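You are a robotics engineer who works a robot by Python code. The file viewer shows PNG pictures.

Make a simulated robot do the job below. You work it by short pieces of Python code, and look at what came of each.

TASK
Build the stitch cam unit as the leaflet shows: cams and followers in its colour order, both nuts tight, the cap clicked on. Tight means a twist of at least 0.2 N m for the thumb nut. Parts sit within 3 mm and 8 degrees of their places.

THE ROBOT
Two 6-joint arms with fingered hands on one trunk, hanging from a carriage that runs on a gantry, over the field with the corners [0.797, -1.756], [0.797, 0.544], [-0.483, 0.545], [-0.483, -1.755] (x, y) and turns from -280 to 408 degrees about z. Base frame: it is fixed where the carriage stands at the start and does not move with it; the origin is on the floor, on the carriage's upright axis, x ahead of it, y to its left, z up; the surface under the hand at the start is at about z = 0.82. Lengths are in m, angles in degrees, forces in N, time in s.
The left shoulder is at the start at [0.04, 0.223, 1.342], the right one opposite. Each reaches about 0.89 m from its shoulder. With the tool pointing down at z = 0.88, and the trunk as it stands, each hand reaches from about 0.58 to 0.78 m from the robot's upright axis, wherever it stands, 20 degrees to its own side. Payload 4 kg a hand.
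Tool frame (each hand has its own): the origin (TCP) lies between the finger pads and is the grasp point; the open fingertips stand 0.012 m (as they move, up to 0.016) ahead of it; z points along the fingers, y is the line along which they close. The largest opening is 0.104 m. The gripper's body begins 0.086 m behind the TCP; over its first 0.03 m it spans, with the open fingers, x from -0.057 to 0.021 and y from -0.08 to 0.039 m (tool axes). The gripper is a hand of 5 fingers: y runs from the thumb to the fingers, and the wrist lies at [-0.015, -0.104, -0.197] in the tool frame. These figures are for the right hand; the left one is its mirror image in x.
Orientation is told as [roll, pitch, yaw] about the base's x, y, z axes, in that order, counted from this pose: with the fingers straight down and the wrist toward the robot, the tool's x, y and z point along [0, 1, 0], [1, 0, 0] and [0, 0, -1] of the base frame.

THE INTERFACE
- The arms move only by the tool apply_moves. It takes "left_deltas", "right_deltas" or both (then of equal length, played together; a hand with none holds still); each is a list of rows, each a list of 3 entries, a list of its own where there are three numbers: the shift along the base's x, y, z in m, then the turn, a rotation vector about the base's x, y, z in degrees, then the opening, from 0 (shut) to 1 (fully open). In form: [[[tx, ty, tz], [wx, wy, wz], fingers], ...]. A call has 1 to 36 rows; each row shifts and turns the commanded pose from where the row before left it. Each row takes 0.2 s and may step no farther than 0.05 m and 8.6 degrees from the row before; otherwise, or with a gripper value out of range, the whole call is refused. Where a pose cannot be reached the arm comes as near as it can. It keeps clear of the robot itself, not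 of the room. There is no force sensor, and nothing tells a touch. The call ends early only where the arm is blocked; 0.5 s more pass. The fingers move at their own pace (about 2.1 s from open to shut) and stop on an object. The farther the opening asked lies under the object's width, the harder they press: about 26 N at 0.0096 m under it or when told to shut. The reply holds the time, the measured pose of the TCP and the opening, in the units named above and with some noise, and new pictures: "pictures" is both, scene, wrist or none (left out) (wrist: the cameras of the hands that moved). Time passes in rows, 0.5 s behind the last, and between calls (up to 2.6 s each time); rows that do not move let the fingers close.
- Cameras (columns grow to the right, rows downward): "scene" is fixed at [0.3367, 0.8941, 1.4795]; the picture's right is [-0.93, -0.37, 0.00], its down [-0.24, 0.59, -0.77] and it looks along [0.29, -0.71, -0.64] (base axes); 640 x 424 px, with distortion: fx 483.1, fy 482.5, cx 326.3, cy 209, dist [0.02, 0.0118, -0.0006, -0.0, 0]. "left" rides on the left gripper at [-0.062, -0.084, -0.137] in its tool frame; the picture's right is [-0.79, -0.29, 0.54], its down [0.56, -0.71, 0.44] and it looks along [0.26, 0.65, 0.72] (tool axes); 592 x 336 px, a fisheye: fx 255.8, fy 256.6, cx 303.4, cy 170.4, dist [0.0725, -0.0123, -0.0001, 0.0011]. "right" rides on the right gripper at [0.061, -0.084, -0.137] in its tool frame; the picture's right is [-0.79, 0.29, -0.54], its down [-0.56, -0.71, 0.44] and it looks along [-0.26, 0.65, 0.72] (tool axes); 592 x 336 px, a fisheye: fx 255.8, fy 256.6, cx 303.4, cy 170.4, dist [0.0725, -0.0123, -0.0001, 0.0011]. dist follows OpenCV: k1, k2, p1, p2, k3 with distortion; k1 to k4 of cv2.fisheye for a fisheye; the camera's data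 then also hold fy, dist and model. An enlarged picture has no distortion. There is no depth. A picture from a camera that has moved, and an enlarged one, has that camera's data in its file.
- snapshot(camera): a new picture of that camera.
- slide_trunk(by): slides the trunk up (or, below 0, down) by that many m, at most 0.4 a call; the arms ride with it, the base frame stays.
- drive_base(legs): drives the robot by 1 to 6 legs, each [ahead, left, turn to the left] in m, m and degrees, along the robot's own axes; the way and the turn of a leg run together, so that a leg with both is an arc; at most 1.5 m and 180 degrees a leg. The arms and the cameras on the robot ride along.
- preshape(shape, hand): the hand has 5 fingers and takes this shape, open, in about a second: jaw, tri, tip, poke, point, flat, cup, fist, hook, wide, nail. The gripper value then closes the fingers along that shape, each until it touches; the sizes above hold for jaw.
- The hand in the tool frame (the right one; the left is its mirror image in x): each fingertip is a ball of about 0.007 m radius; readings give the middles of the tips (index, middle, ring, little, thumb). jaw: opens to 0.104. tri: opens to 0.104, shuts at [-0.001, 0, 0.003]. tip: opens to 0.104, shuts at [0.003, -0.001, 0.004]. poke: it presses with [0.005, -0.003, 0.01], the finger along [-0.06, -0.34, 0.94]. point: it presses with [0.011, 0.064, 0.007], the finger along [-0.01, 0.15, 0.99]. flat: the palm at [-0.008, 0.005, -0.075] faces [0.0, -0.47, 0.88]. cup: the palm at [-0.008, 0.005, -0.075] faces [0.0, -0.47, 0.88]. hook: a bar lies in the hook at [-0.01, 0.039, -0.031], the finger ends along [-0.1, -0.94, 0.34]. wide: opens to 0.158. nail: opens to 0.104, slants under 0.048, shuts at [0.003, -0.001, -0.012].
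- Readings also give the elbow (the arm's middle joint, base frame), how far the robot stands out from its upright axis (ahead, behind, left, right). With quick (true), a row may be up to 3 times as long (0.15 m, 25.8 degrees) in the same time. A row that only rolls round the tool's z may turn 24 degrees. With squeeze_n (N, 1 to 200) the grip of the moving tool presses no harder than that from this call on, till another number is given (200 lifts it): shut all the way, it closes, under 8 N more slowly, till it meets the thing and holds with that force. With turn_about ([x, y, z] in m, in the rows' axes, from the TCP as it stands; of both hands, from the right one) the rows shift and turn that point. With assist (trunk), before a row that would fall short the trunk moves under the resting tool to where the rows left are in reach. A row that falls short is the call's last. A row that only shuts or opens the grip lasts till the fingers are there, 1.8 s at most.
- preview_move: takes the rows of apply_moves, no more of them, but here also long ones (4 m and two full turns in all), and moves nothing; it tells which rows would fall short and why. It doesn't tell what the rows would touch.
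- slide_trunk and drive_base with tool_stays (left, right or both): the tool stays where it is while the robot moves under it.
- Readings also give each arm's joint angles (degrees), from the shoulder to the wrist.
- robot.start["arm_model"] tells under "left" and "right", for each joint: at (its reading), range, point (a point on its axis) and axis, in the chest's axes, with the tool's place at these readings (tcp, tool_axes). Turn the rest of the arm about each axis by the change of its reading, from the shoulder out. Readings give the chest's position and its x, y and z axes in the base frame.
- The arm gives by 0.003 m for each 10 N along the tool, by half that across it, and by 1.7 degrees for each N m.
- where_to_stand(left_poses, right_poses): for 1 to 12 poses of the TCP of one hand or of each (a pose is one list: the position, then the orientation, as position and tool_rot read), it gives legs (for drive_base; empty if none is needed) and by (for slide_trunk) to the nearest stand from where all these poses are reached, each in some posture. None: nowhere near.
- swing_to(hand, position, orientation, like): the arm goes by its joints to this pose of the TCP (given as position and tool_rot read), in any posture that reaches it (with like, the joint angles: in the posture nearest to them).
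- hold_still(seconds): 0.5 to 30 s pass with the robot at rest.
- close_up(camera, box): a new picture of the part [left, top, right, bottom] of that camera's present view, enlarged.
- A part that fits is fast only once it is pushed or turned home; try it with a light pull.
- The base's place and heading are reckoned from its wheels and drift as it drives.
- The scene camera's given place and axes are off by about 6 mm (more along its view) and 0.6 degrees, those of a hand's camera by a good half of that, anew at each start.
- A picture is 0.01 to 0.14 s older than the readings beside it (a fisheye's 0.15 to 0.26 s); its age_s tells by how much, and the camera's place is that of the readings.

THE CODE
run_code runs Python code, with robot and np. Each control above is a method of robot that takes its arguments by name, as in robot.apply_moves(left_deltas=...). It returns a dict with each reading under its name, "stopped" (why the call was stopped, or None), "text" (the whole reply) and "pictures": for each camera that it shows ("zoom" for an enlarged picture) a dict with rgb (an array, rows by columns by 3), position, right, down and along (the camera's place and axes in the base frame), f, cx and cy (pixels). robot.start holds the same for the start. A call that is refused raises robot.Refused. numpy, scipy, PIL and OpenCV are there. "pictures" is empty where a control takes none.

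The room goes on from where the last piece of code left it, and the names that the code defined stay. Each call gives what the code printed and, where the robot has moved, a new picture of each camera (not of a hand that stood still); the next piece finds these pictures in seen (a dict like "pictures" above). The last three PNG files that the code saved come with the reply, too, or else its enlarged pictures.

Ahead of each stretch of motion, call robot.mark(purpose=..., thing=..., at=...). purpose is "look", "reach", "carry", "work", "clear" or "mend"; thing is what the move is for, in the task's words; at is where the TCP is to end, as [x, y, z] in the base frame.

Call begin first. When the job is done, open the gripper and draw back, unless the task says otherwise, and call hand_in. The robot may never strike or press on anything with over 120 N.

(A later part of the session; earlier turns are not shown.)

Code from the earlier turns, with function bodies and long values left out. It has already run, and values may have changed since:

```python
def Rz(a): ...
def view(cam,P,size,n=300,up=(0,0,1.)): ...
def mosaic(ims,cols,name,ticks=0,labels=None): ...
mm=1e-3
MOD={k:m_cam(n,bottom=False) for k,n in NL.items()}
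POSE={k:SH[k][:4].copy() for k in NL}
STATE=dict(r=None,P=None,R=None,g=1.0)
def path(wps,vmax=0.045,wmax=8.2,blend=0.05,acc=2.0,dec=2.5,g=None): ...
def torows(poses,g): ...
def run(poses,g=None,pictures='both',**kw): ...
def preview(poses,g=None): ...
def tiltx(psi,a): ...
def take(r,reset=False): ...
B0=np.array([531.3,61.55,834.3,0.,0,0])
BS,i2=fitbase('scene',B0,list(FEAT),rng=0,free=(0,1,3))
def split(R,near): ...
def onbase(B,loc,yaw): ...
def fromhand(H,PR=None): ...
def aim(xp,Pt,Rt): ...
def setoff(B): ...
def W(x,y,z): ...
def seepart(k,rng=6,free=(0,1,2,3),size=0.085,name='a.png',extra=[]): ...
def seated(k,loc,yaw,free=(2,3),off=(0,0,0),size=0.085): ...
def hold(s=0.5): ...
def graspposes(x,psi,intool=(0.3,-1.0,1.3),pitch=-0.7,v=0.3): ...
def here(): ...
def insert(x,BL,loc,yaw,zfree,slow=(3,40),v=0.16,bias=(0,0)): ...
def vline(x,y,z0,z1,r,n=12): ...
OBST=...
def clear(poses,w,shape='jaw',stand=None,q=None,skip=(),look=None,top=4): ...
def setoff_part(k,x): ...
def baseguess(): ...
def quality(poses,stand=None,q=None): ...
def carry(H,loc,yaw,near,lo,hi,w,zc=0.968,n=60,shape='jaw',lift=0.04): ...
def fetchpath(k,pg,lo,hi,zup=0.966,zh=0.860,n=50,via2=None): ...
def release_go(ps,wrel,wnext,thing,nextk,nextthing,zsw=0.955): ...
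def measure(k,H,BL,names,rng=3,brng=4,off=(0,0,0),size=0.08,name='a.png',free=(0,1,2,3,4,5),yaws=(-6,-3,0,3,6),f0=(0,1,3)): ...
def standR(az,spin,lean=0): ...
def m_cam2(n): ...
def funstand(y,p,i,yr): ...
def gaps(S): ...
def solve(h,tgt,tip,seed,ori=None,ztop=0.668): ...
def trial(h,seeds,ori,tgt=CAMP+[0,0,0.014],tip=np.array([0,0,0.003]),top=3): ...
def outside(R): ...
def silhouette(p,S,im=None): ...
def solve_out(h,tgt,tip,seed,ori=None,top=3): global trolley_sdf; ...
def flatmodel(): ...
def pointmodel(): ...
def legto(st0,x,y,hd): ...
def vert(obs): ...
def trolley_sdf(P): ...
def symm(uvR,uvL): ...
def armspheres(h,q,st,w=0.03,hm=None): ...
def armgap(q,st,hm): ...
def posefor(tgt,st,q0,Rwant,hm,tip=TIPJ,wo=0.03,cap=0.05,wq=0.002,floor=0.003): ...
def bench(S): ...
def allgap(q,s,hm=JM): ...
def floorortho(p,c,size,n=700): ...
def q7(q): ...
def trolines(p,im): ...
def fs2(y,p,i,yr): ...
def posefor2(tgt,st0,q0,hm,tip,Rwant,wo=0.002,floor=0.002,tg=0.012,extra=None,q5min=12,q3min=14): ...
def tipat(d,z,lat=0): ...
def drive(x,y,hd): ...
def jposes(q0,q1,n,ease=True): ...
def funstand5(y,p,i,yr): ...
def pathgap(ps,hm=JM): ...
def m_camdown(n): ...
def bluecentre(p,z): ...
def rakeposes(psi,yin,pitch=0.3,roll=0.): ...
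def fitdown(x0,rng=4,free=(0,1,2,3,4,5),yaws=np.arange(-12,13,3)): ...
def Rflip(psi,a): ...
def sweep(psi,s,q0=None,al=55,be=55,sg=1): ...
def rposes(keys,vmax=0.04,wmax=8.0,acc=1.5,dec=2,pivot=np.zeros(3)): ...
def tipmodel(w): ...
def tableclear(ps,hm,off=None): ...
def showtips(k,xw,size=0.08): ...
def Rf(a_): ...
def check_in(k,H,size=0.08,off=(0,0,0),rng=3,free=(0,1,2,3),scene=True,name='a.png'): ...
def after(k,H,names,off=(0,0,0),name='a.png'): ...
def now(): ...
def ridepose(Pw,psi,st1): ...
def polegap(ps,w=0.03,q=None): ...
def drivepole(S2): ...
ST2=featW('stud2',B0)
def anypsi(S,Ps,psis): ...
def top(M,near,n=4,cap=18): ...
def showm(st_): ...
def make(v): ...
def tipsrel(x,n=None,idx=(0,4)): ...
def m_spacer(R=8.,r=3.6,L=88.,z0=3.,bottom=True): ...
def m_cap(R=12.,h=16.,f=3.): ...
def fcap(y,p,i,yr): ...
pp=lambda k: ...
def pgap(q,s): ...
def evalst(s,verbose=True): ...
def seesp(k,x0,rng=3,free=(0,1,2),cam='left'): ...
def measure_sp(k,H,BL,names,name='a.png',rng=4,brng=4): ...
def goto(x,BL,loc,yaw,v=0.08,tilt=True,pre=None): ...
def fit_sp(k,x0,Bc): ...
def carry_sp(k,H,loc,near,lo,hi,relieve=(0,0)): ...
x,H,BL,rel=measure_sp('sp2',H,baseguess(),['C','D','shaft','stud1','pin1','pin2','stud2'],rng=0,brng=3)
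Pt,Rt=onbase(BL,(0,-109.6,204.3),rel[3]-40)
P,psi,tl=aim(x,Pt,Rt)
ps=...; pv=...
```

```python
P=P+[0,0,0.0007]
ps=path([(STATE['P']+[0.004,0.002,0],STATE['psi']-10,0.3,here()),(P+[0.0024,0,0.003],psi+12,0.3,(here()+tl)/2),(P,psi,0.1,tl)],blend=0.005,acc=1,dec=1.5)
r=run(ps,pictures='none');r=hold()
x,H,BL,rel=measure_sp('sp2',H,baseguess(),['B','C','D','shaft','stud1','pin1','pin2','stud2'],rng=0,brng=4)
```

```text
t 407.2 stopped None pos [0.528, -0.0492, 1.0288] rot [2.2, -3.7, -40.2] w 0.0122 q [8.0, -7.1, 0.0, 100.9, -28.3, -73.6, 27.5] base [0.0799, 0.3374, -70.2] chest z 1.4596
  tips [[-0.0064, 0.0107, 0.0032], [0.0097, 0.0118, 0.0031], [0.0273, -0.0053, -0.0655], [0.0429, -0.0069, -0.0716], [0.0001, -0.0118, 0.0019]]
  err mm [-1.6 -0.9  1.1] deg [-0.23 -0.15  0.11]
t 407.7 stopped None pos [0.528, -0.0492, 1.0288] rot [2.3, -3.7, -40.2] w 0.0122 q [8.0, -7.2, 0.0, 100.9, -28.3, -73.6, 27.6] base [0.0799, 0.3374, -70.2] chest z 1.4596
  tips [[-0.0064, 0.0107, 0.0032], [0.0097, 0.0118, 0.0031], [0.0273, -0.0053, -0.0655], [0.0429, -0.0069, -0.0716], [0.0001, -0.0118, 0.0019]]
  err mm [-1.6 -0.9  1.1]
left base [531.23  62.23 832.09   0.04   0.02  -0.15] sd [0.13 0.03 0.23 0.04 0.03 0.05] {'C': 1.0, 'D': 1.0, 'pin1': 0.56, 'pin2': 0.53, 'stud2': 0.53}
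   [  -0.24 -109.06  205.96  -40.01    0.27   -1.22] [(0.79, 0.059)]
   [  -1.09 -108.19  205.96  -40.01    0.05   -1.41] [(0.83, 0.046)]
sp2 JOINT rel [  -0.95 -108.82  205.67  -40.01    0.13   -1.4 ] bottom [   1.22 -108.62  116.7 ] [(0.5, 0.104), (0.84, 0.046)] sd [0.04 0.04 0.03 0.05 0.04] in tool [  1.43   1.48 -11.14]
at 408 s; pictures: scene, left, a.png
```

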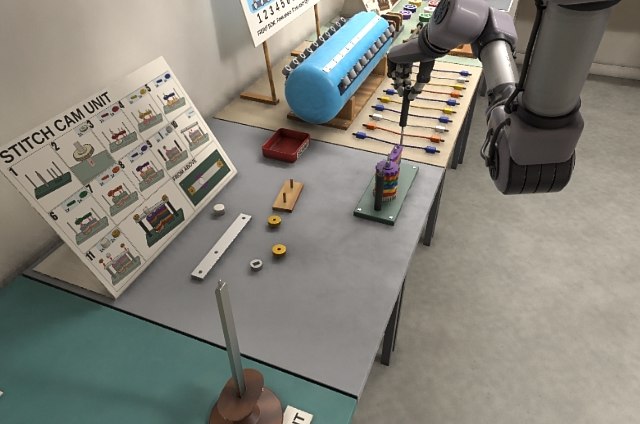

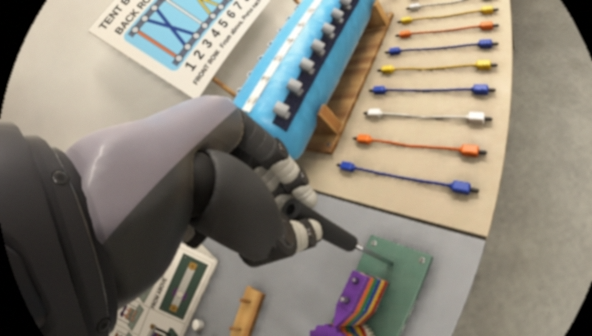

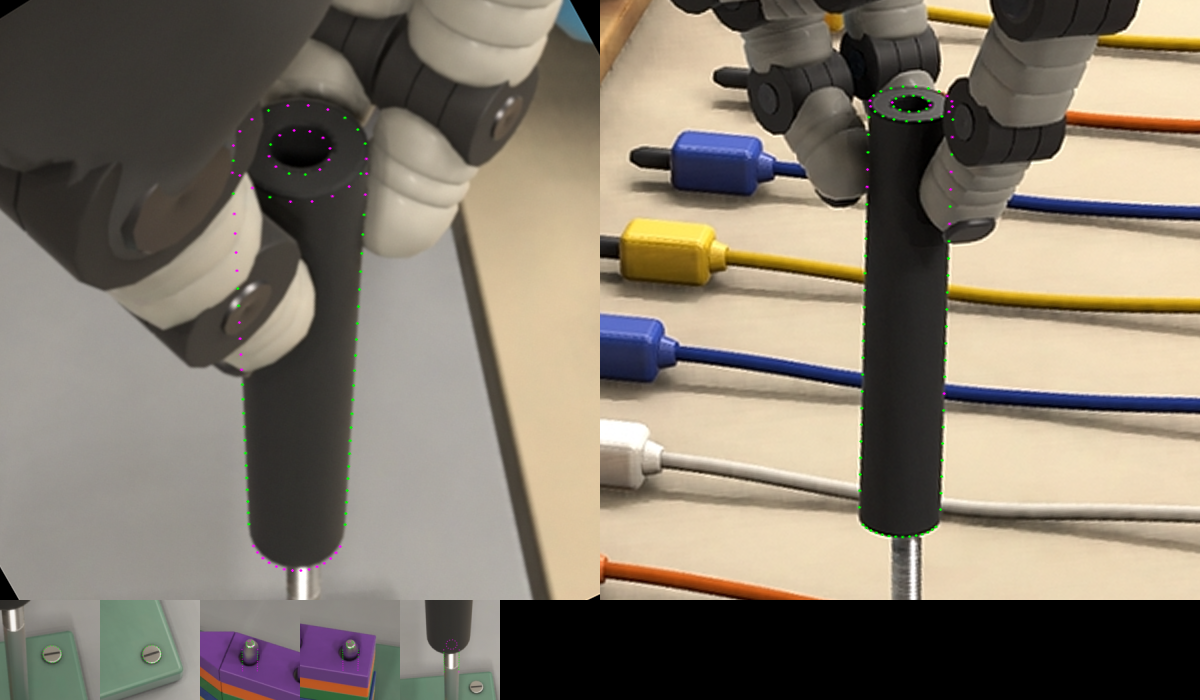

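```python
setoff(BL);NM=['C','D','pin1','pin2','stud2']
x_h,Hh,_=seesp('sp2',x,0,free=(0,1,2,4,5));z0=Hh[0][2]
ps=goto(x,BL,(0,-109.6,190),rel[3],v=0.1,pre=2.0);preview(ps)
r=run(ps,pictures='none')
x_h,Hh,_=seesp('sp2',fromhand(Hh),0,free=(0,1,2,4,5))
x,H,BL,rel=measure_sp('sp2',H,baseguess(),NM,rng=0,brng=3,name='b.png')
if abs(Hh[0][2]-z0)<0.0012 and rel[2]<193:
    ps=goto(x,BL,(0,-109.6,89.8),rel[3],v=0.4);clear(ps,0.012,'tri',skip=('stud2',))
    r=run(ps,pictures='none');r=hold()
    x,H,BL,rel=measure_sp('sp2',H,baseguess(),['C','D','pin1','pin2'],rng=0,brng=3)
```

```text
offset cmd-world [ 0.6 -0.8 -1. ] -0.19
sp2 [ 531.17  -46.96 1037.46  -39.97    0.29   -1.19] [(0.77, 0.037)] in tool [  2.1   2.7 -10.8]
delta [  0.7  -0.8 -15.6] 0.01 [-0.13  1.4   0.  ]
every row is in reach
left fingertips at the last pose, as now bent (base frame): [[0.534, -0.061, 1.009], [0.545, -0.049, 1.009], [0.54, -0.025, 1.078], [0.549, -0.011, 1.083], [0.521, -0.041, 1.009]]
t 408.9 stopped None pos [0.5282, -0.0487, 1.0111] rot [1.1, -2.7, -40.0] w 0.0122 q [7.6, -6.1, 0.0, 99.0, -26.2, -72.2, 29.2] base [0.0799, 0.3374, -70.2] chest z 1.4596
  tips [[-0.0064, 0.0107, 0.0032], [0.0097, 0.0118, 0.0031], [0.0273, -0.0053, -0.0655], [0.0429, -0.0069, -0.0716], [0.0001, -0.0118, 0.0019]]
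  err mm [-2.2  0.4 -1. ] deg [-0.29 -0.07  0.25]
sp2 [ 531.67  -47.25 1022.23  -39.91    0.34    0.4 ] [(0.77, 0.033)] in tool [  2.1   2.8 -10.6]
left base [530.55  63.53 834.35   0.02   0.27   0.17] sd [0.13 0.03 0.31 0.04 0.05 0.06] {'C': 1.0, 'D': 1.0, 'pin1': 0.69, 'pin2': 0.56, 'stud2': 0.0}
   [   0.02 -109.84  188.86  -39.93    0.04   -0.03] [(0.78, 0.055)]
   [  -0.25 -109.55  188.86  -39.93    0.12    0.17] [(0.84, 0.046)]
sp2 JOINT rel [  -0.11 -109.88  188.71  -39.93    0.14    0.23] bottom [  -0.46 -109.66   99.71] [(0.62, 0.105), (0.85, 0.058)] sd [0.04 0.04 0.03 0.04 0.04] in tool [  1.71   2.3  -10.94]
delta [ -0.1   0.7 -98.9] 0.0 [-0.14 -0.23  0.  ]
rows 7 margin 17@0 dq 3 err 0.0000 q [  5.  -5.  82. -29. -55.  38.] | thumb-pin2 14@6, fingers-pin2 26@6, thumb-pin1 32@6, fingers-pin1 45@6
t 410.6 stopped None pos [0.5297, -0.0484, 0.9127] rot [1.1, -2.7, -40.0] w 0.0125 q [5.6, -4.5, 0.0, 82.3, -28.9, -55.5, 38.6] base [0.0799, 0.3374, -70.2] chest z 1.4596
  tips [[-0.0071, 0.0122, 0.0023], [0.0097, 0.0118, 0.0031], [0.0273, -0.0053, -0.0655], [0.0429, -0.0069, -0.0716], [-0.0012, -0.0113, 0.0021]]
  err mm [-0.5 -0.  -0.5] deg [-0.15  0.15  0.25]
t 411.1 stopped None pos [0.5296, -0.0483, 0.9128] rot [1.1, -2.7, -40.0] w 0.0125 q [5.6, -4.5, 0.0, 82.3, -28.9, -55.5, 38.6] base [0.0799, 0.3374, -70.2] chest z 1.4596
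  tips [[-0.0071, 0.0122, 0.0023], [0.0097, 0.0118, 0.0031], [0.0273, -0.0053, -0.0655], [0.0429, -0.0069, -0.0716], [-0.0012, -0.0113, 0.0021]]
  err mm [-0.6  0.1 -0.4]
left base [532.81  62.59 833.32   0.09   0.26  -0.46] sd [0.14 0.04 0.24 0.05 0.07 0.07] {'C': 0.85, 'D': 1.0, 'pin1': 0.47, 'pin2': 0.12}
   [   0.36 -109.58   90.71  -39.96   -0.39    0.58] [(0.69, 0.06)]
   [  -0.39 -109.85   90.71  -39.96   -0.22   -0.02] [(0.52, 0.106)]
sp2 JOINT rel [  -0.12 -109.54   90.96  -39.96   -0.4     0.26] bottom [  -0.53 -110.17    1.96] [(0.69, 0.067), (0.44, 0.125)] sd [0.05 0.05 0.05 0.05 0.05] in tool [  1.42   2.28 -11.2 ]
at 411 s; pictures: scene, left, b.png, a.png
```

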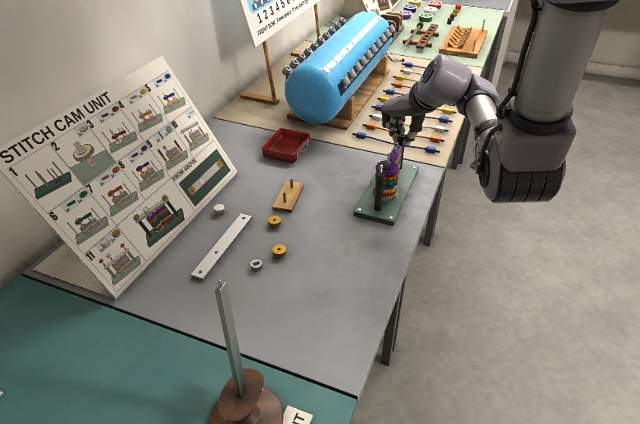

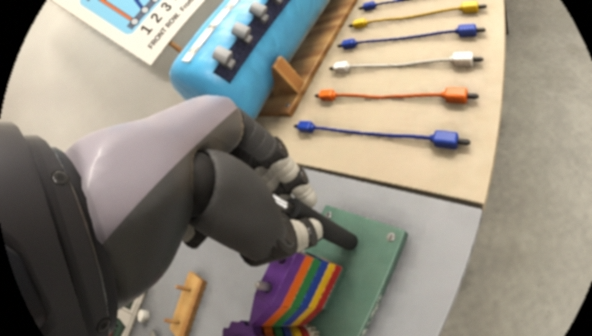

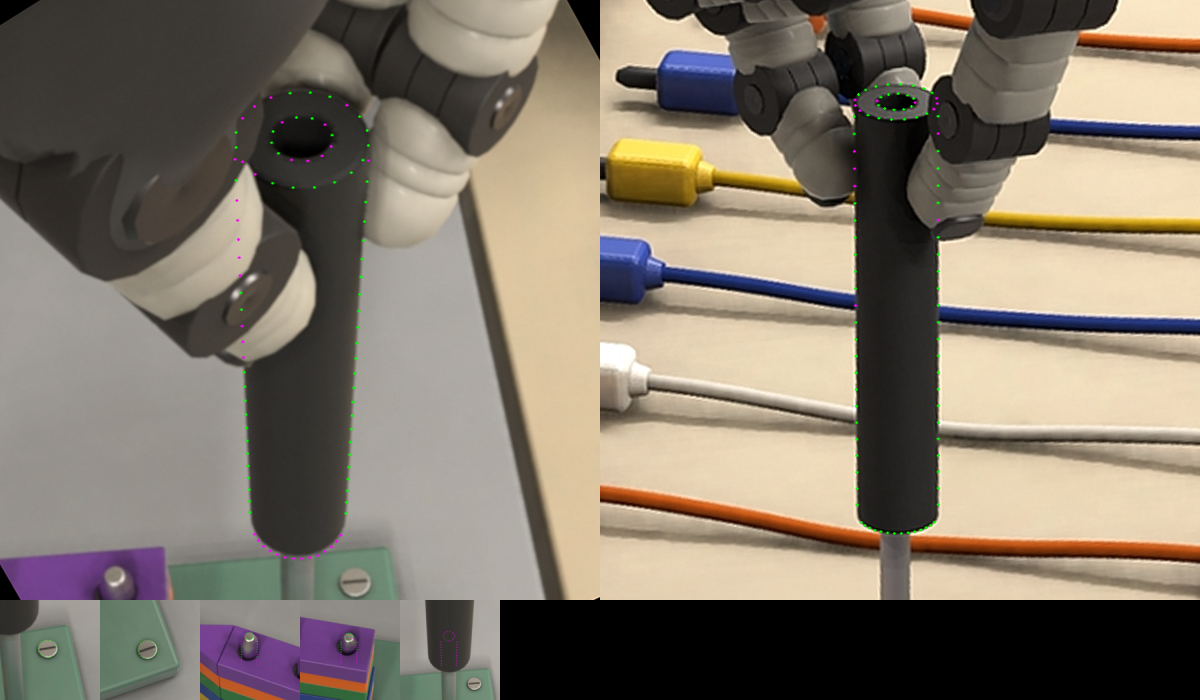

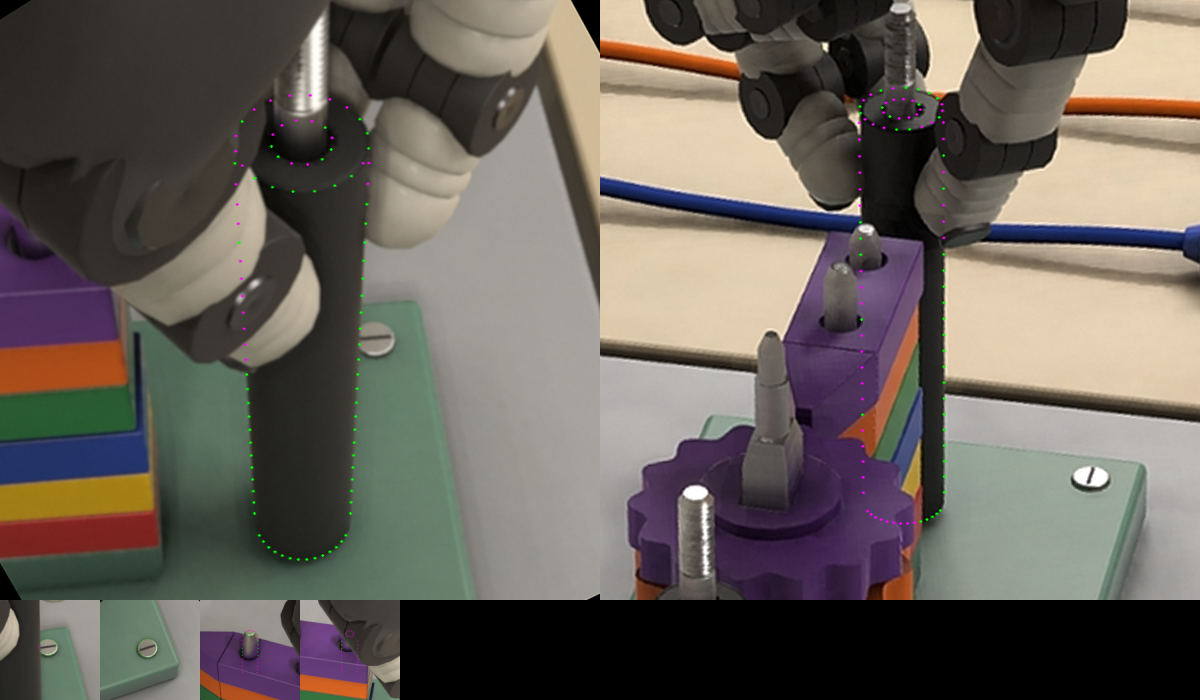

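```python
STATE['off'],STATE['dyaw']=np.array([1.0,-0.6,-0.6])*mm,0.1
OBST['tube2']=vline(*ST2[:2],0.84,0.916,0.008)
OBST['pegs']=np.vstack([vline(*pp(k)[:2],0.83,0.865,0.003,6) for k in ('sp1','sp2')])
ps=fetchpath('collar',-20,(0.56,0.05,-40),(0.68,0.25,-10),n=16,zup=0.968);clear(ps,0.036,'tri');polegap(ps);preview(ps)
r=release_go(ps,0.028,0.038,'spacer','collar','collar');r=hold()
x=seepart('collar',size=0.06,name='b.png');setoff_part('collar',x)
ps,H=graspposes(x,-20,intool=(1.2,1.0,1.3),pitch=-1.5,v=0.25)
n=len(ps);r=run(ps+[ps[-1]]*4,[STATE['g']]*(n+1)+[0.012/0.104]*3,pictures='none',squeeze_n=9)
r=hold();x,H=check_in('collar',H,size=0.06,free=(0,1,2,3))
```

```text
via [  0.62    0.103 -27.013] margin 11 dq 12 rows 15 length 0.52
rows 15 margin 11@11 dq 12 err 0.0000 q [-45.  42.  87. -18. -31. 100.] | fingers-tube2 11@0, thumb-tube2 11@0, fingers-stud2 16@0, thumb-pin2 16@0
pole 53 ('fore', 14)
every row is in reach
left fingertips at the last pose, as now bent (base frame): [[0.705, 0.345, 0.856], [0.71, 0.361, 0.856], [0.7, 0.383, 0.925], [0.703, 0.399, 0.93], [0.684, 0.359, 0.857]]
t 412.8 stopped None pos [0.5296, -0.0484, 0.9129] rot [1.1, -2.7, -40.0] w 0.0302 q [5.6, -4.5, 0.0, 82.3, -28.9, -55.5, 38.6] base [0.0799, 0.3374, -70.2] chest z 1.4596
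  tips [[-0.0072, 0.0215, 0.0029], [0.0099, 0.021, 0.0044], [0.0262, -0.0078, -0.0566], [0.0422, -0.0104, -0.0627], [0.0004, -0.0213, 0.0011]]
  err mm [-0.6 -0.  -0.3] deg [-0.15  0.15  0.25]
t 416.3 stopped None pos [0.6947, 0.3557, 0.8603] rot [0.0, -0.8, -19.6] w 0.0397 q [-45.4, 42.2, 0.0, 87.5, -18.6, -30.9, 100.2] base [0.0799, 0.3374, -70.2] chest z 1.4596
  tips [[-0.0077, 0.026, 0.003], [0.0105, 0.0259, 0.0046], [0.0262, -0.0078, -0.0566], [0.0422, -0.0104, -0.0627], [0.0006, -0.027, 0.002]]
  err mm [-1.9 -0.   0.9] deg [-0.03 -0.09  0.3 ]
t 416.8 stopped None pos [0.6946, 0.3558, 0.8601] rot [0.1, -0.8, -19.6] w 0.0397 q [-45.4, 42.2, 0.0, 87.5, -18.6, -30.9, 100.2] base [0.0799, 0.3374, -70.2] chest z 1.4596
  tips [[-0.0077, 0.026, 0.003], [0.0105, 0.0259, 0.0046], [0.0262, -0.0078, -0.0566], [0.0422, -0.0104, -0.0627], [0.0006, -0.027, 0.002]]
  err mm [-2.   0.1  0.7]
collar [697.28 357.98 827.74  51.58   0.     0.  ] vs plan [ 2.08  0.7  -1.97 -0.08] [(0.76, 0.074)] sd [0.3  0.07 0.48 0.33] in tool [ 1.27  1.3  30.73]
offset [ 3.1  0.1 -2.6] -0.3
grasp delta [  0.7  -0.1 -29.4] -0.3
t 419.6 stopped None pos [0.6959, 0.3563, 0.8317] rot [-0.3, -1.2, -20.2] w 0.0162 q [-40.2, 37.5, 0.0, 80.2, -21.9, -26.3, 97.6] base [0.0799, 0.3374, -70.2] chest z 1.4596
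  tips [[-0.0073, 0.0125, 0.0033], [0.0097, 0.0114, 0.0029], [0.0269, -0.0058, -0.0647], [0.0419, -0.0096, -0.069], [0.0003, -0.019, 0.0038]]
  err mm [-1.4  0.7  1.7] deg [-0.06  0.24  0.02]
t 420.1 stopped None pos [0.696, 0.3562, 0.8318] rot [-0.3, -1.2, -20.2] w 0.0153 q [-40.2, 37.5, 0.0, 80.1, -22.0, -26.3, 97.7] base [0.0799, 0.3374, -70.2] chest z 1.4596
  tips [[-0.0074, 0.012, 0.004], [0.0097, 0.0114, 0.0029], [0.0272, -0.0035, -0.066], [0.0425, -0.0075, -0.0692], [0.0003, -0.019, 0.0038]]
  err mm [-1.3  0.6  1.8]
collar held [694.39 358.23 829.46  52.37  -0.01   0.46] [(0.7, 0.035)] sd [0.25 0.07 0.33 0.38] in tool [ 1.61 -0.86  2.73]
   yaw in hand 72.7 tilt [0.  1.5]
at 420 s; pictures: scene, left, b.png, a.png
```

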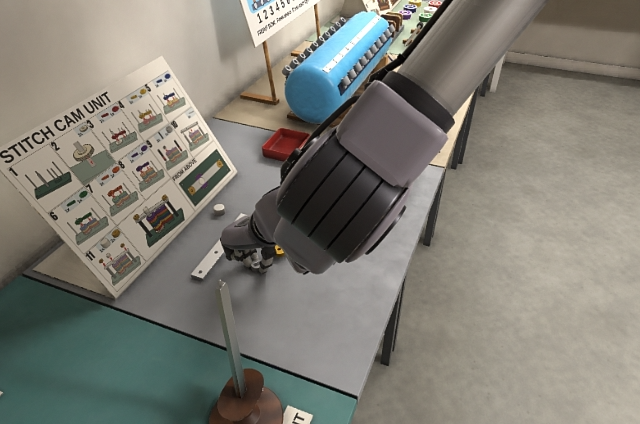

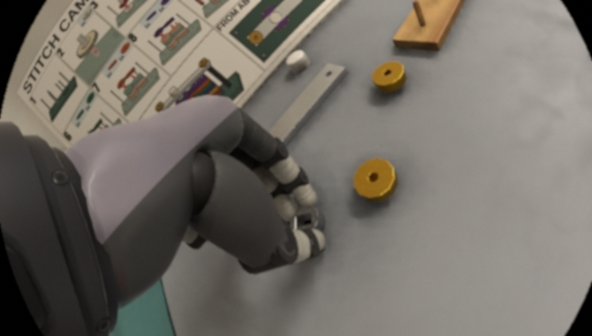

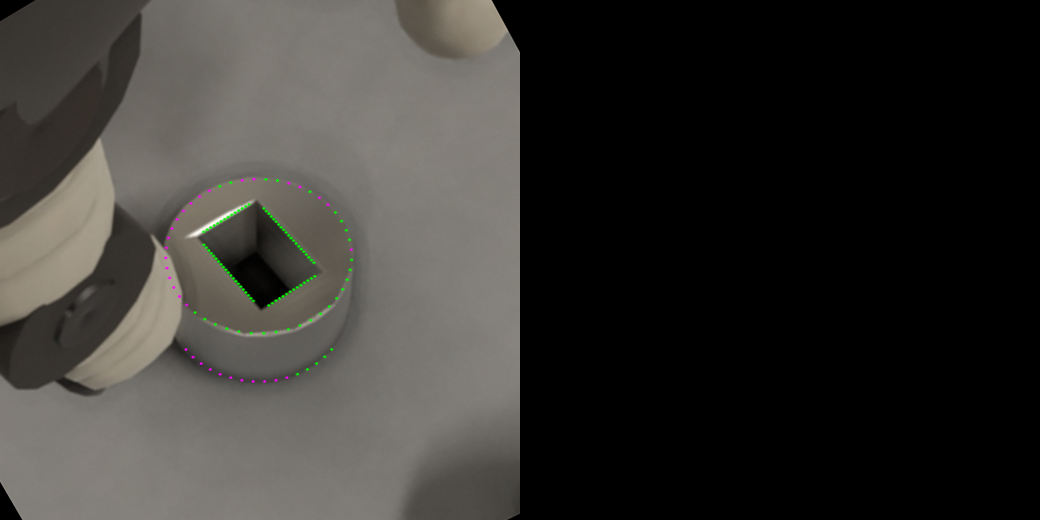

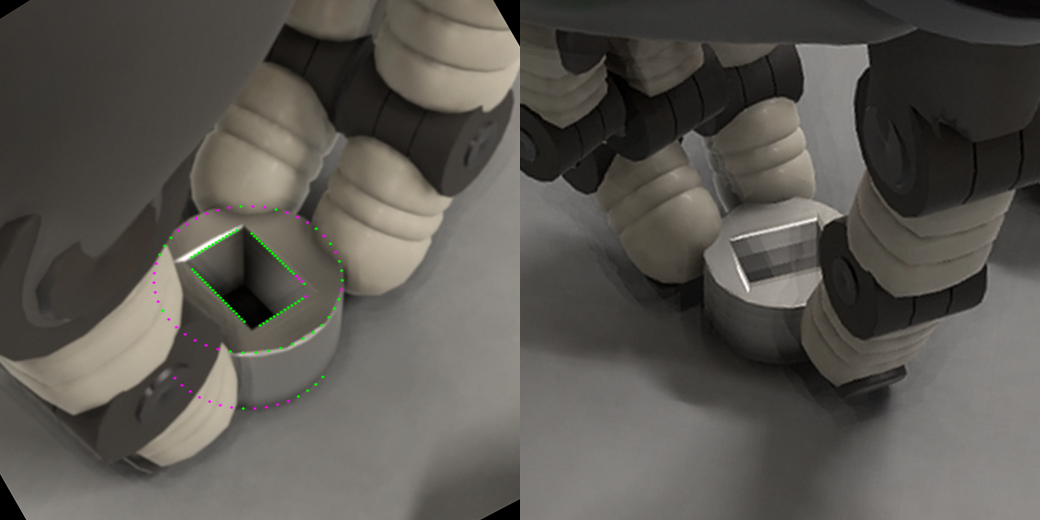

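```python
H=(np.array([0.85,-1.9,1.0])*mm,H[1])
STATE['off'],STATE['dyaw']=np.array([1.2,-0.8,-0.3])*mm,0.2
ps=carry(H,(0,0,124),90,18,(0.58,0.12,-15),(0.66,0.25,15),0.02,n=16,shape='tri');polegap(ps)
m_=quality(ps);print(m_);pv=robot.preview_move(left_deltas=torows(ps,STATE['g']));print(pv['text'][:150])
if m_[0]>5 and pv['text'].startswith('every'):
    robot.mark(purpose='carry',thing='collar',at=[0.532,0.062,0.923])
    r=run(ps);r=hold()
    x,H,BL,rel=measure('collar',H,baseguess(),['B','D','pin1','pin2','stud2','C'],size=0.06)
```

```text
to [0.5345 0.0605 0.959 ] 17.5
via [ 0.58   0.12  10.682] margin 16 dq 12 rows 13 length 0.39
rows 13 margin 16@11 dq 12 err 0.0000 q [  3.  -7.  91. -46. -92.  85.] | thumb-shaft 10@12, fingers-shaft 15@12, thumb-stud1 23@9, fingers-stud1 36@10 | sight arm 113, barrel 86, cam 151
pole 51 ('fore', 1)
(np.float64(15.664417707733122), np.float64(11.909620624434531))
every row is in reach
left fingertips at the last pose, as now bent (base frame): [[0.548, 0.058, 0.955], [0.542, 0.073, 0.956], [0.52, 0.085, 1.025],
t 423.1 stopped None pos [0.5351, 0.0604, 0.9573] rot [0.0, -1.5, 17.5] w 0.0161 q [3.1, -7.0, 0.0, 91.1, -45.4, -91.8, 85.6] base [0.0799, 0.3374, -70.2] chest z 1.4596
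  tips [[-0.0072, 0.0116, 0.003], [0.0097, 0.0114, 0.0029], [0.0272, -0.0035, -0.066], [0.0438, -0.0067, -0.0715], [0.0008, -0.0183, 0.0026]]
  err mm [ 0.6 -0.1 -1.7] deg [ 0.   -0.   -0.01]
t 423.6 stopped None pos [0.5352, 0.0604, 0.9574] rot [-0.1, -1.5, 17.5] w 0.0161 q [3.1, -6.9, 0.0, 91.2, -45.4, -91.8, 85.5] base [0.0799, 0.3374, -70.2] chest z 1.4596
  tips [[-0.0072, 0.0116, 0.003], [0.0097, 0.0114, 0.0029], [0.0272, -0.0035, -0.066], [0.0438, -0.0067, -0.0715], [0.0008, -0.0183, 0.0026]]
  err mm [ 0.7 -0.1 -1.6]
left base [529.67  61.05 834.8   -0.05   0.11   0.29] sd [0.03 0.03 0.1  0.02 0.02 0.04] {'B': 0.95, 'D': 1.0, 'pin1': 0.72, 'pin2': 0.47, 'stud2': 0.81, 'C': 0.25}
hand [  0.21  -0.05 122.42  88.28  -0.22  -0.19] [(0.72, 0.1)] scene [  0.75  -0.54 122.42  88.1   -0.22  -0.19] [(0.9, 0.033)] tri [  0.41  -0.1  122.59] gap 0.51
collar JOINT rel [  0.67  -0.19 122.65  88.03  -0.6    0.1 ] [(0.63, 0.063), (0.88, 0.02)] sd [0.02 0.03 0.02 0.27 0.13 0.25] in tool [ 0.68 -1.17  0.79]
at 424 s; pictures: scene, left, a.png
```

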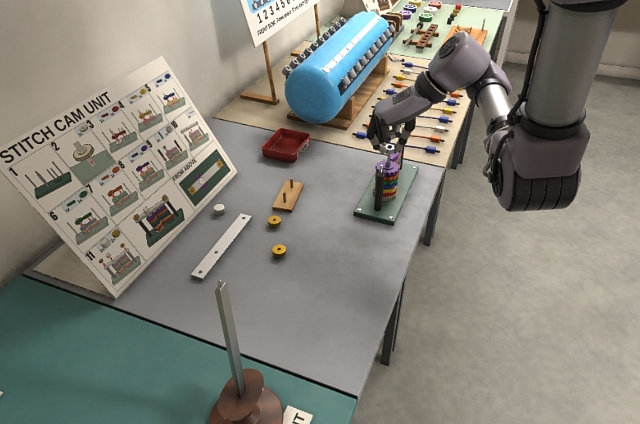

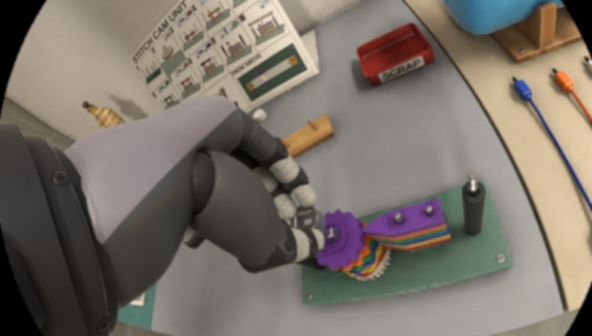

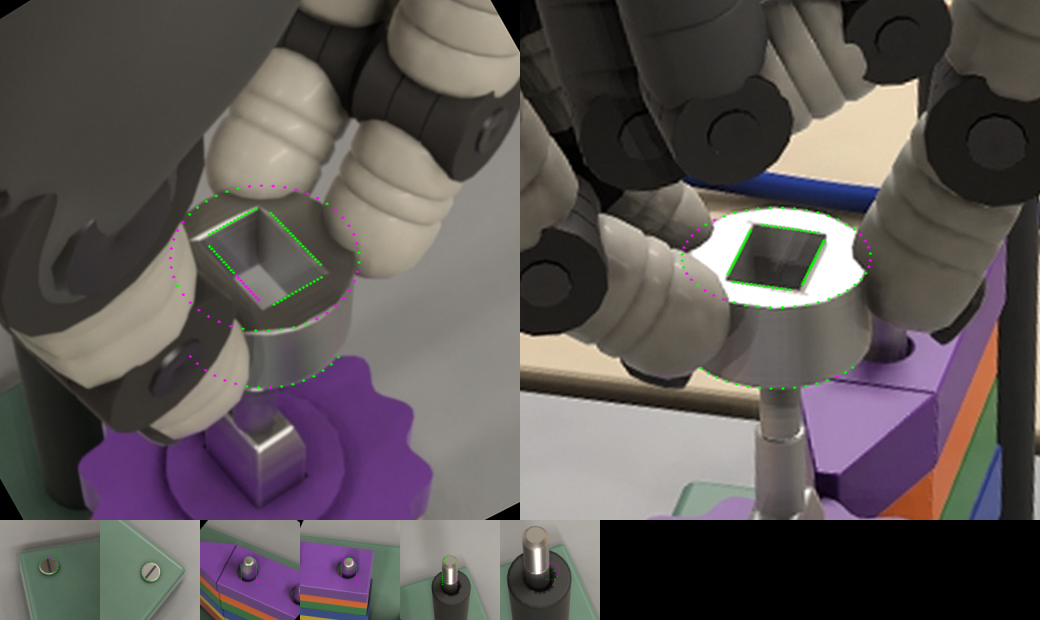

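```python
import inspect
print(list(MOD.keys()),list(POSE.keys()),B0,type(BS),BS.shape)
print({k:np.round(POSE[k],1) for k in ['bridge','cap','nut1','nut2']})
setoff(BL)
ps=insert(x,BL,(0,0,88.6),90,3,slow=(3,42))
for P,R,psi in ps: print(np.round(P*1000,1),round(psi,1))
preview(ps)
print(H)
```

```text
['red', 'yellow', 'blue', 'green', 'orange', 'purple', 'gear', 'fred', 'fyellow', 'fblue', 'fgreen', 'forange', 'fpurple', 'collar', 'nut1', 'nut2', 'bridge', 'bluedown', 'sp1', 'sp2', 'cap'] ['red', 'yellow', 'blue', 'green', 'orange', 'purple', 'gear', 'fred', 'fyellow', 'fblue', 'fgreen', 'forange', 'fpurple', 'collar', 'nut1', 'bridge', 'sp1', 'sp2', 'cap', 'nut2'] [531.3   61.55 834.3    0.     0.     0.  ] <class 'numpy.ndarray'> (6,)
{'bridge': array([783.3, 355.8, 828.7,  90.8]), 'cap': array([847.1, 241.7, 835.8,   0. ,   0. ,   0. ]), 'nut1': array([672. , 307.3, 833.2,  -0.6,   0. ,   0. ]), 'nut2': array([720.4, 231.4, 833.2,  23.9,   0. ,   0. ])}
offset cmd-world [ 1.3 -0.6  1.3] 0.02
insert delta [ -0.8   0.3 -34. ] 1.96 [ 0.66 -0.07  0.  ]
[533.8  60.8 955.6] 19.3
[533.7  60.8 949.6] 19.5
[533.7  60.8 943.5] 19.5
[533.7  60.8 937.3] 19.5
[533.7  60.8 931.2] 19.5
[533.7  60.8 926.5] 19.5
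[533.7  60.8 925. ] 19.5
every row is in reach
left fingertips at the last pose, as now bent (base frame): [[0.547, 0.058, 0.922], [0.54, 0.074, 0.922], [0.519, 0.084, 0.991], [0.51, 0.098, 0.996], [0.516, 0.056, 0.921]]
(array([ 0.0007, -0.0012,  0.0008]), array([[ 0.9429,  0.3332,  0.0049],
       [ 0.3328, -0.9424,  0.033 ],
       [ 0.0156, -0.0295, -0.9994]]))
at 424 s; pictures: scene
```

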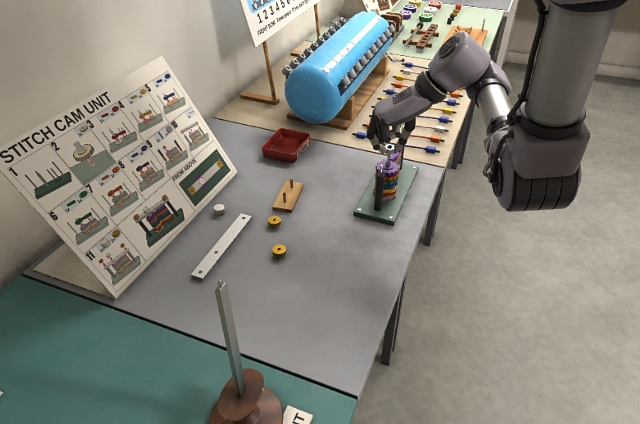

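```python
robot.mark(purpose='carry',thing='collar',at=[float(v) for v in ps[-1][0]])
r=run(ps,pictures='none');hold()
res=after('collar',H,['B','D','pin1','pin2','stud2','C'])
print(res)
```

```text
t 425.3 stopped None pos [0.5338, 0.0605, 0.9258] rot [0.5, -2.0, 19.2] w 0.0156 q [3.4, -6.7, 0.0, 84.5, -45.6, -88.9, 91.1] base [0.0799, 0.3374, -70.2] chest z 1.4596
  tips [[-0.0072, 0.0116, 0.003], [0.0103, 0.0118, 0.0038], [0.0272, -0.0035, -0.066], [0.0438, -0.0067, -0.0715], [-0.0006, -0.0186, 0.0032]]
  err mm [ 0.1 -0.3  0.8] deg [ 0.02 -0.22 -0.26]
t 425.8 stopped None pos [0.5338, 0.0605, 0.9259] rot [0.5, -1.8, 19.3] w 0.0156 q [3.4, -6.7, 0.0, 84.5, -45.6, -88.9, 91.1] base [0.0799, 0.3374, -70.2] chest z 1.4596
  tips [[-0.0072, 0.0116, 0.003], [0.0103, 0.0118, 0.0038], [0.0272, -0.0035, -0.066], [0.0438, -0.0067, -0.0715], [-0.0006, -0.0186, 0.0032]]
  err mm [ 0.1 -0.3  0.9]
left base [531.32  60.99 833.75   0.02   0.13   0.24] sd [0.04 0.03 0.09 0.02 0.02 0.04] {'B': 0.95, 'D': 1.0, 'pin1': 0.62, 'pin2': 0.47, 'stud2': 1.0, 'C': 0.05}
hand [-0.57  0.19 90.22 91.15  0.05 -0.13] [(0.52, 0.131)] scene [-0.24  0.3  90.22 91.67  0.05 -0.13] [(0.71, 0.074)] tri [-0.36  0.27 90.14] gap 0.29
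collar JOINT rel [-0.23  0.15 90.17 91.54 -1.26 -1.67] [(0.49, 0.167), (0.76, 0.047)] sd [0.02 0.02 0.02 0.38 0.19 0.32] in tool [ 0.57 -1.51  0.84]
(array([531.4738,  60.9307, 923.9171,  91.5549,  -1.131 ,  -1.4276]), (array([ 0.0006, -0.0015,  0.0008]), array([[ 0.9519,  0.3042,  0.0354],
       [ 0.3039, -0.9526,  0.0152],
       [ 0.0383, -0.0037, -0.9993]])), array([531.3232,  60.9946, 833.748 ,   0.0171,   0.1334,   0.2392]), array([-0.2258,  0.1461, 90.1689, 91.5372, -1.2649, -1.6665]))
at 426 s; pictures: scene, left, a.png
```

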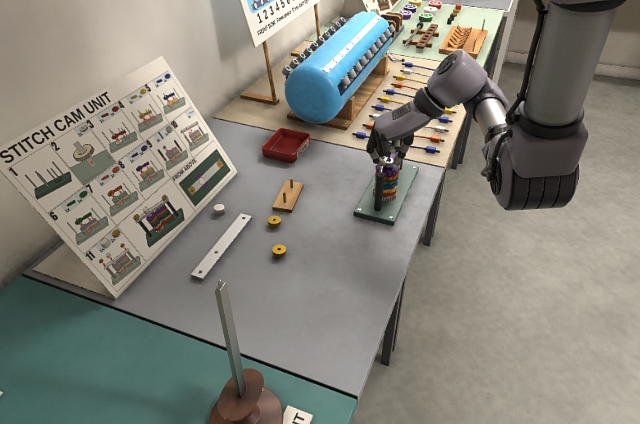

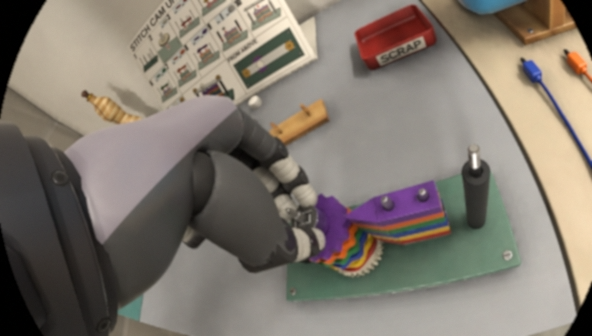

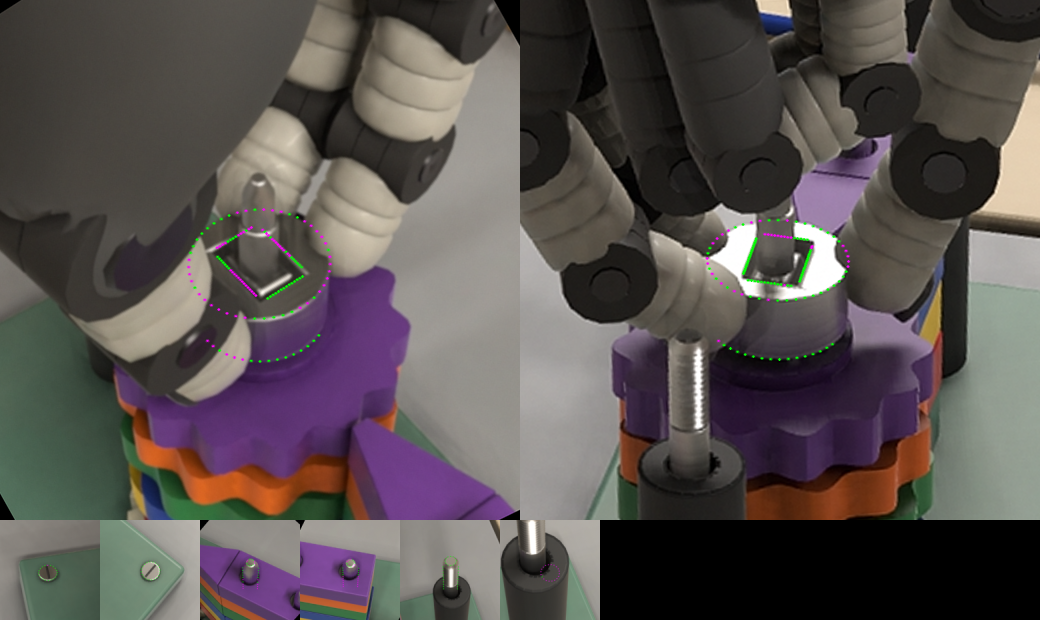

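```python
BL=res[2]
c=np.array([0.5313,0.0615,0.8343+0.080])
ims=[view('scene',c,0.06,600),view('left',c,0.06,600)]
mosaic(ims,2,'a.png')
for k in ['collar','purple']:
    m=MOD[k];print(k,type(m),[ (np.round(np.min(a,0),4),np.round(np.max(a,0),4)) if hasattr(a,'shape') else a for a in (m if isinstance(m,(tuple,list)) else [m])][:3])
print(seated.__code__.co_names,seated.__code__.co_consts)
```

```text
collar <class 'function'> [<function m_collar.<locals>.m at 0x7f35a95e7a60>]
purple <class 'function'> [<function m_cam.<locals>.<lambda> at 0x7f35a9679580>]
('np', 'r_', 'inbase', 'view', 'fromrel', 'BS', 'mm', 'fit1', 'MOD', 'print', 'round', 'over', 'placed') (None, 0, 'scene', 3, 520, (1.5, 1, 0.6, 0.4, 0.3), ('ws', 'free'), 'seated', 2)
at 426 s; pictures: a.png
```

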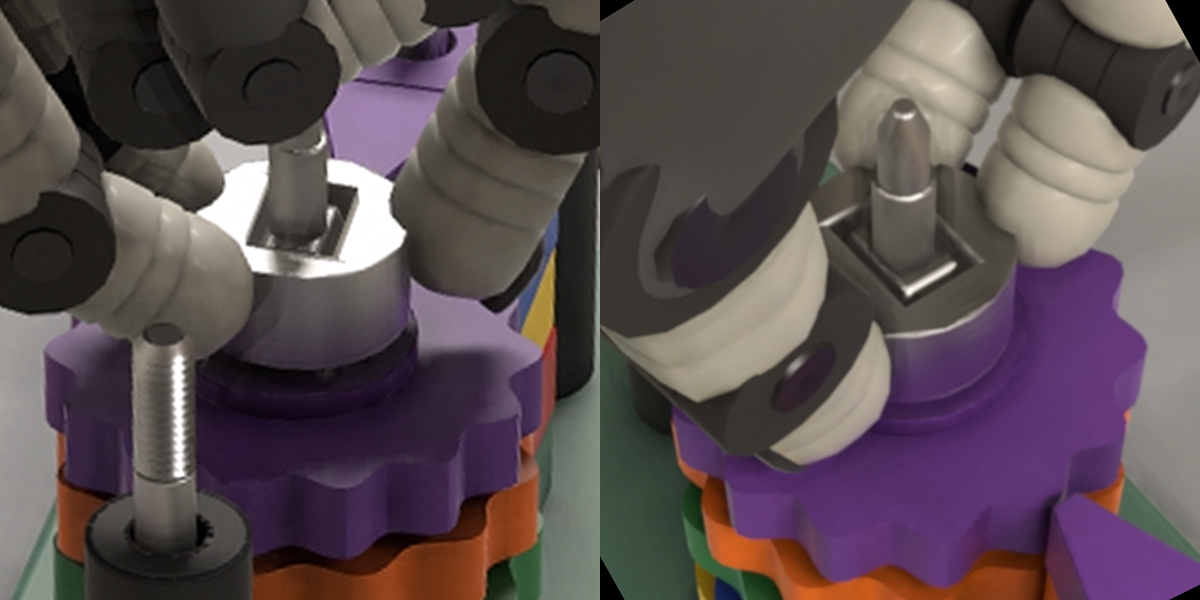

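```python
print(W(0.5,0.1,0.9),STATE['off'],here())
print(tiltx(0,-1.5))
POSE['bridgeC']=np.array([783.3+27*np.sin(np.radians(0.8)),329.0,828.7,90.8,0,0])
P0=STATE['P'].copy()
Pb=W(0.7837,0.328,0.866)
wps=[(P0+[0,0,0.045],tiltx(19.5,-1.8),0.5),(np.array([0.60,0.135,0.985]),tiltx(14,-1.5),1),(np.array([0.76,0.305,0.925]),tiltx(2,-1.2),1),(Pb,tiltx(0.8,-1.0),0.7)]
ps=path(wps,blend=0.03)
for P,R,psi in ps: print(np.round(P*1000,1),round(psi,1))
print(clear(ps,0.04,'tri'));preview(ps);print(polegap(ps))
```

```text
[0.5013 0.0994 0.9013] [ 0.0013 -0.0006  0.0013] [ 1.1155 -1.4992  0.    ]
[ 0.  -1.5 -0. ]
Traceback (most recent call last):
  File "code235", line 7, in <module>
    ps=path(wps,blend=0.03)
ValueError: setting an array element with a sequence. The requested array has an inhomogeneous shape after 1 dimensions. The detected shape was (5,) + inhomogeneous part.
at 426 s; pictures: none, as the robot has not moved
```

```python
import dis,io
def brief(f,n=3000):
    out=[]
    for i in dis.get_instructions(f):
        if i.opname in('LOAD_CONST','LOAD_FAST','LOAD_GLOBAL','LOAD_ATTR','LOAD_METHOD','LOAD_DEREF'): out.append(str(i.argrepr).replace('NULL + ','').replace('NULL|self + ',''))
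        elif i.opname in('STORE_FAST','STORE_DEREF'): out.append('=>'+i.argrepr+';')
        elif i.opname.startswith('BINARY_SUBSCR'): out.append('[]')
        elif i.opname=='BINARY_OP' or i.opname=='COMPARE_OP': out.append(i.argrepr)
        elif i.opname.startswith('BUILD_TUPLE'): out.append('T%d'%i.arg)
        elif i.opname.startswith('BUILD_LIST'): out.append('L%d'%i.arg)
        elif i.opname in('CALL',): out.append('(%d)'%i.arg)
        elif i.opname=='RETURN_VALUE': out.append('RET')
    print(f.__name__,':',' '.join(out)[:n],'\n')
brief(path,1100);brief(graspposes);brief(release_go);brief(goto);brief(insert);brief(run);brief(tiltx)
```

```text
path : STATE 'P' [] L1 =>P; STATE 'R' [] L1 =>Rs; STATE get + NULL|self 'psi' psi_of + NULL STATE 'R' [] (1) (2) L1 =>ps; 1 L1 =>sp; Rot from_matrix + NULL|self STATE 'R' [] Rz + NULL ps 0 [] (1) R_DOWN @ T @ (1) as_rotvec + NULL|self (0) L1 =>tl; wps =>w; P append + NULL|self np array + NULL|self w 0 [] float (2) (1) ps append + NULL|self w 1 [] (1) sp append + NULL|self len + NULL w (1) 2 bool(>) w 2 [] 1 (1) tl append + NULL|self len + NULL w (1) 3 bool(>) np radians + NULL|self w 3 [] (1) np zeros + NULL|self 3 (1) (1) np c_ np array + NULL|self P (1) ps np array + NULL|self tl (1) sp T4 [] (1, -1) [] K (0, -1) K 0 [] L1 =>pts; K 0 [] copy + NULL|self (0) =>cur; pts T1 <code object line at 0x7f35aa166f70, file "<string>", line 20> =>line; range + NULL 1 len + NULL K (1) (2) =>i; i len + NULL K (1) 1 - bool(==) line i [] K i -1 T2 [] (3) np linalg norm + NULL|self K i None 3 T2 [] K i 1 - None 3 T2 [] - (1) =>l0; np linalg norm + NULL|self K i 1 + None 3 T2 [] K i None 3 T2 [] - (1) =>l1; np ndim + NULL|self blend (1) blend i 1 - [] blend =>bl; K i [] K i 1 - [] K i [] - min + NULL 0.5 b 

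graspposes : tcpcam + NULL (0) Rot from_rotvec + NULL|self np radians + NULL|self tiltx + NULL (2) (1) (1) as_matrix + NULL|self (0) Rz + NULL psi (1) @ R_DOWN @ =>Rt; x None 3 mm * Rt np array + NULL|self intool (1) mm * @ - Rm T @ =>dR; STATE 'P' [] Pt + Pm - =>P; split + NULL dR STATE 'R' [] @ psi (2) print + NULL 'grasp delta' np round + NULL|self P STATE 'P' [] - mm / 1 (2) round + NULL ps_ STATE 'psi' [] - 1 (2) (3) P copy + NULL|self (0) =>mid; STATE 'P' [] 2 [] 0.4 STATE 'P' [] 2 [] P 2 [] - * - mid 2 Rt T x None 3 mm * Pt - @ Rt T poseR + NULL np r_ x None 4 0 0 T3 [] (1) @ T2 =>H; path + NULL v 1.3 * tl T4 T4 L2 0.01 1 2 ('blend', 'acc', 'dec') H T2 RET 

release_go : robot mark + NULL|self 'clear' thing float + NULL STATE 'P' [] 0 [] (1) float + NULL STATE 'P' [] 1 [] (1) 0.966 L3 ('purpose', 'thing', 'at') wrel run + NULL stay + NULL 1 (1) wrel 0.104 / 'none' ('pictures',) next + NULL zsw T1 <code object <genexpr> at 0x7f35a92b0250, file "<string>", line 12> enumerate + NULL ps (1) (0) (1) 1 + =>n0; robot mark + NULL|self 'reach' nextthing float + NULL POSE nextk [] 0 [] mm * (1) float + NULL POSE nextk [] 1 [] mm * (1) 0.833 L3 ('purpose', 'thing', 'at') run + NULL ps STATE 'g' [] L1 n0 * wnext 0.104 / L1 len + NULL ps (1) n0 - * + (2) RET 

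goto : onbase + NULL yaw (3) aim + NULL Rt (3) =>tl; print + NULL 'delta' np round + NULL|self P STATE 'P' [] - mm / 1 (2) round + NULL psi STATE 'psi' [] - 2 (2) np round + NULL|self tl here + NULL (0) - 2 (2) (4) pre T4 L1 P 0 [] P 1 [] STATE 'P' [] 2 [] pre mm * - L3 psi 0.08 tl T4 T4 L2 =>w; path + NULL w 0.002 0 1.5 ('blend', 'acc', 'dec') RET 

insert : aim + NULL x L1 onbase + NULL BL np array + NULL|self loc (1) L0 bias 0 + yaw (3) =>tl; STATE 'P' [] 2 [] =>z0; print + NULL 'insert delta' np round + NULL|self P STATE 'P' [] - mm / 1 (2) round + NULL psi STATE 'psi' [] - 2 (2) np round + NULL|self tl here + NULL (0) - 2 (2) (4) P 0 [] P 1 [] mm * - L3 psi 0.08 tl T4 L1 =>w; 2 [] - slow 1 [] 6 + mm * bool(>) 0 [] P 1 [] 1 [] mm * - L3 tl T4 0.35 tl T4 L2 += =>w; tl T4 L1 += =>w; path + NULL w 0.002 0 2 ('blend', 'acc', 'dec') RET 

run : g STATE 'g' [] g =>g; torows + NULL (2) =>rows; None =>r; range + NULL 0 len + NULL rows (1) 36 (3) =>i; i 36 + =>part; robot apply_moves () ('left_deltas', 'pictures') kw =>r; i len + NULL part (1) + 1 - j [] STATE 'P' STATE 'R' STATE 'psi' part -1 [] 2 [] STATE 'g' take + NULL r (1) tcp + NULL r (1) Pm STATE 'P' [] - =>err; np degrees + NULL|self Rot from_matrix + NULL|self Rm STATE 'R' [] T @ (1) as_rotvec + NULL|self (0) (1) =>er; r 'stopped' [] np linalg norm + NULL|self err (1) 0.004 bool(>) print + NULL '!!' r 'text' [] None 700 (2) brief + NULL r (1) print + NULL '  err mm' np round + NULL|self mm / 1 (2) 'deg' np round + NULL|self 2 (2) (4) r RET 

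tiltx : a np array + NULL|self np sin + NULL|self np radians + NULL|self psi (1) (1) np cos + NULL|self np radians + NULL|self psi (1) (1) 0 L3 (1) * RET
at 426 s; pictures: none, as the robot has not moved
```

```python
disb=brief
def brief(r):
    print('t',r['clock'],'stopped',r['stopped'],'pos',r['left_position'],'rot',r['left_tool_rot'],'w',r['left_gripper_width'],'q',r['left_joint angles'],'base',r['robot x, y, heading'],'chest z',r['chest position'][2])
    print('  tips',r['left_fingertips'])
P0=STATE['P'].copy()
Pb=W(0.7837,0.328,0.866)
wps=[(P0+[0,0,0.045],19.5,0.6,here()),(np.array([0.60,0.135,0.985]),14,1,tiltx(14,-1.5)),(np.array([0.76,0.305,0.925]),2,1,tiltx(2,-1.2)),(Pb,0.8,0.7,tiltx(0.8,-1.0))]
ps=path(wps,blend=0.03)
for P,R,psi in ps: print(np.round(P*1000,1),round(psi,1))
print(clear(ps,0.04,'tri'));preview(ps);print(polegap(ps))
print(list(OBST.keys()))
```

```text
[533.7  60.8 931.3] 19.5
[533.8  60.9 950.2] 19.5
[547.6  76.4 972.6] 18.3
[575.  107.  979.3] 16.1
[603.  137.9 981.7] 13.8
[631.  167.9 973.4] 11.7
[658.8 197.4 963. ] 9.6
[686.6 227.  952.5] 7.5
[714.4 256.5 942.1] 5.4
[742.2 286.1 931.6] 3.3
[763.9 308.2 912.6] 1.9
[776.2 319.6 887.6] 1.2
[782.8 325.5 872.3] 0.9
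[785.  327.4 867.3] 0.8
rows 14 margin 16@1 dq 9 err 0.0000 q [-28.  43.  79.  -2. -45.  95.] | thumb-shaft 14@0, fingers-shaft 18@0, fingers-stud1 22@0, thumb-stud1 28@3
[-28.1643  42.8429  78.6365  -1.5056 -45.3705  94.7724]
every row is in reach
left fingertips at the last pose, as now bent (base frame): [[0.797, 0.321, 0.864], [0.795, 0.338, 0.863], [0.779, 0.355, 0.933], [0.776, 0.371, 0.938], [0.767, 0.327, 0.864]]
pole 66 ('fore', 13)
None
['stud1', 'shaft', 'pin1', 'pin2', 'stud2', 'pole', 'leaflet', 'airship', 'tray', 'poster', 'figure', 'tube1', 'tube2', 'pegs']
at 426 s; pictures: scene
```

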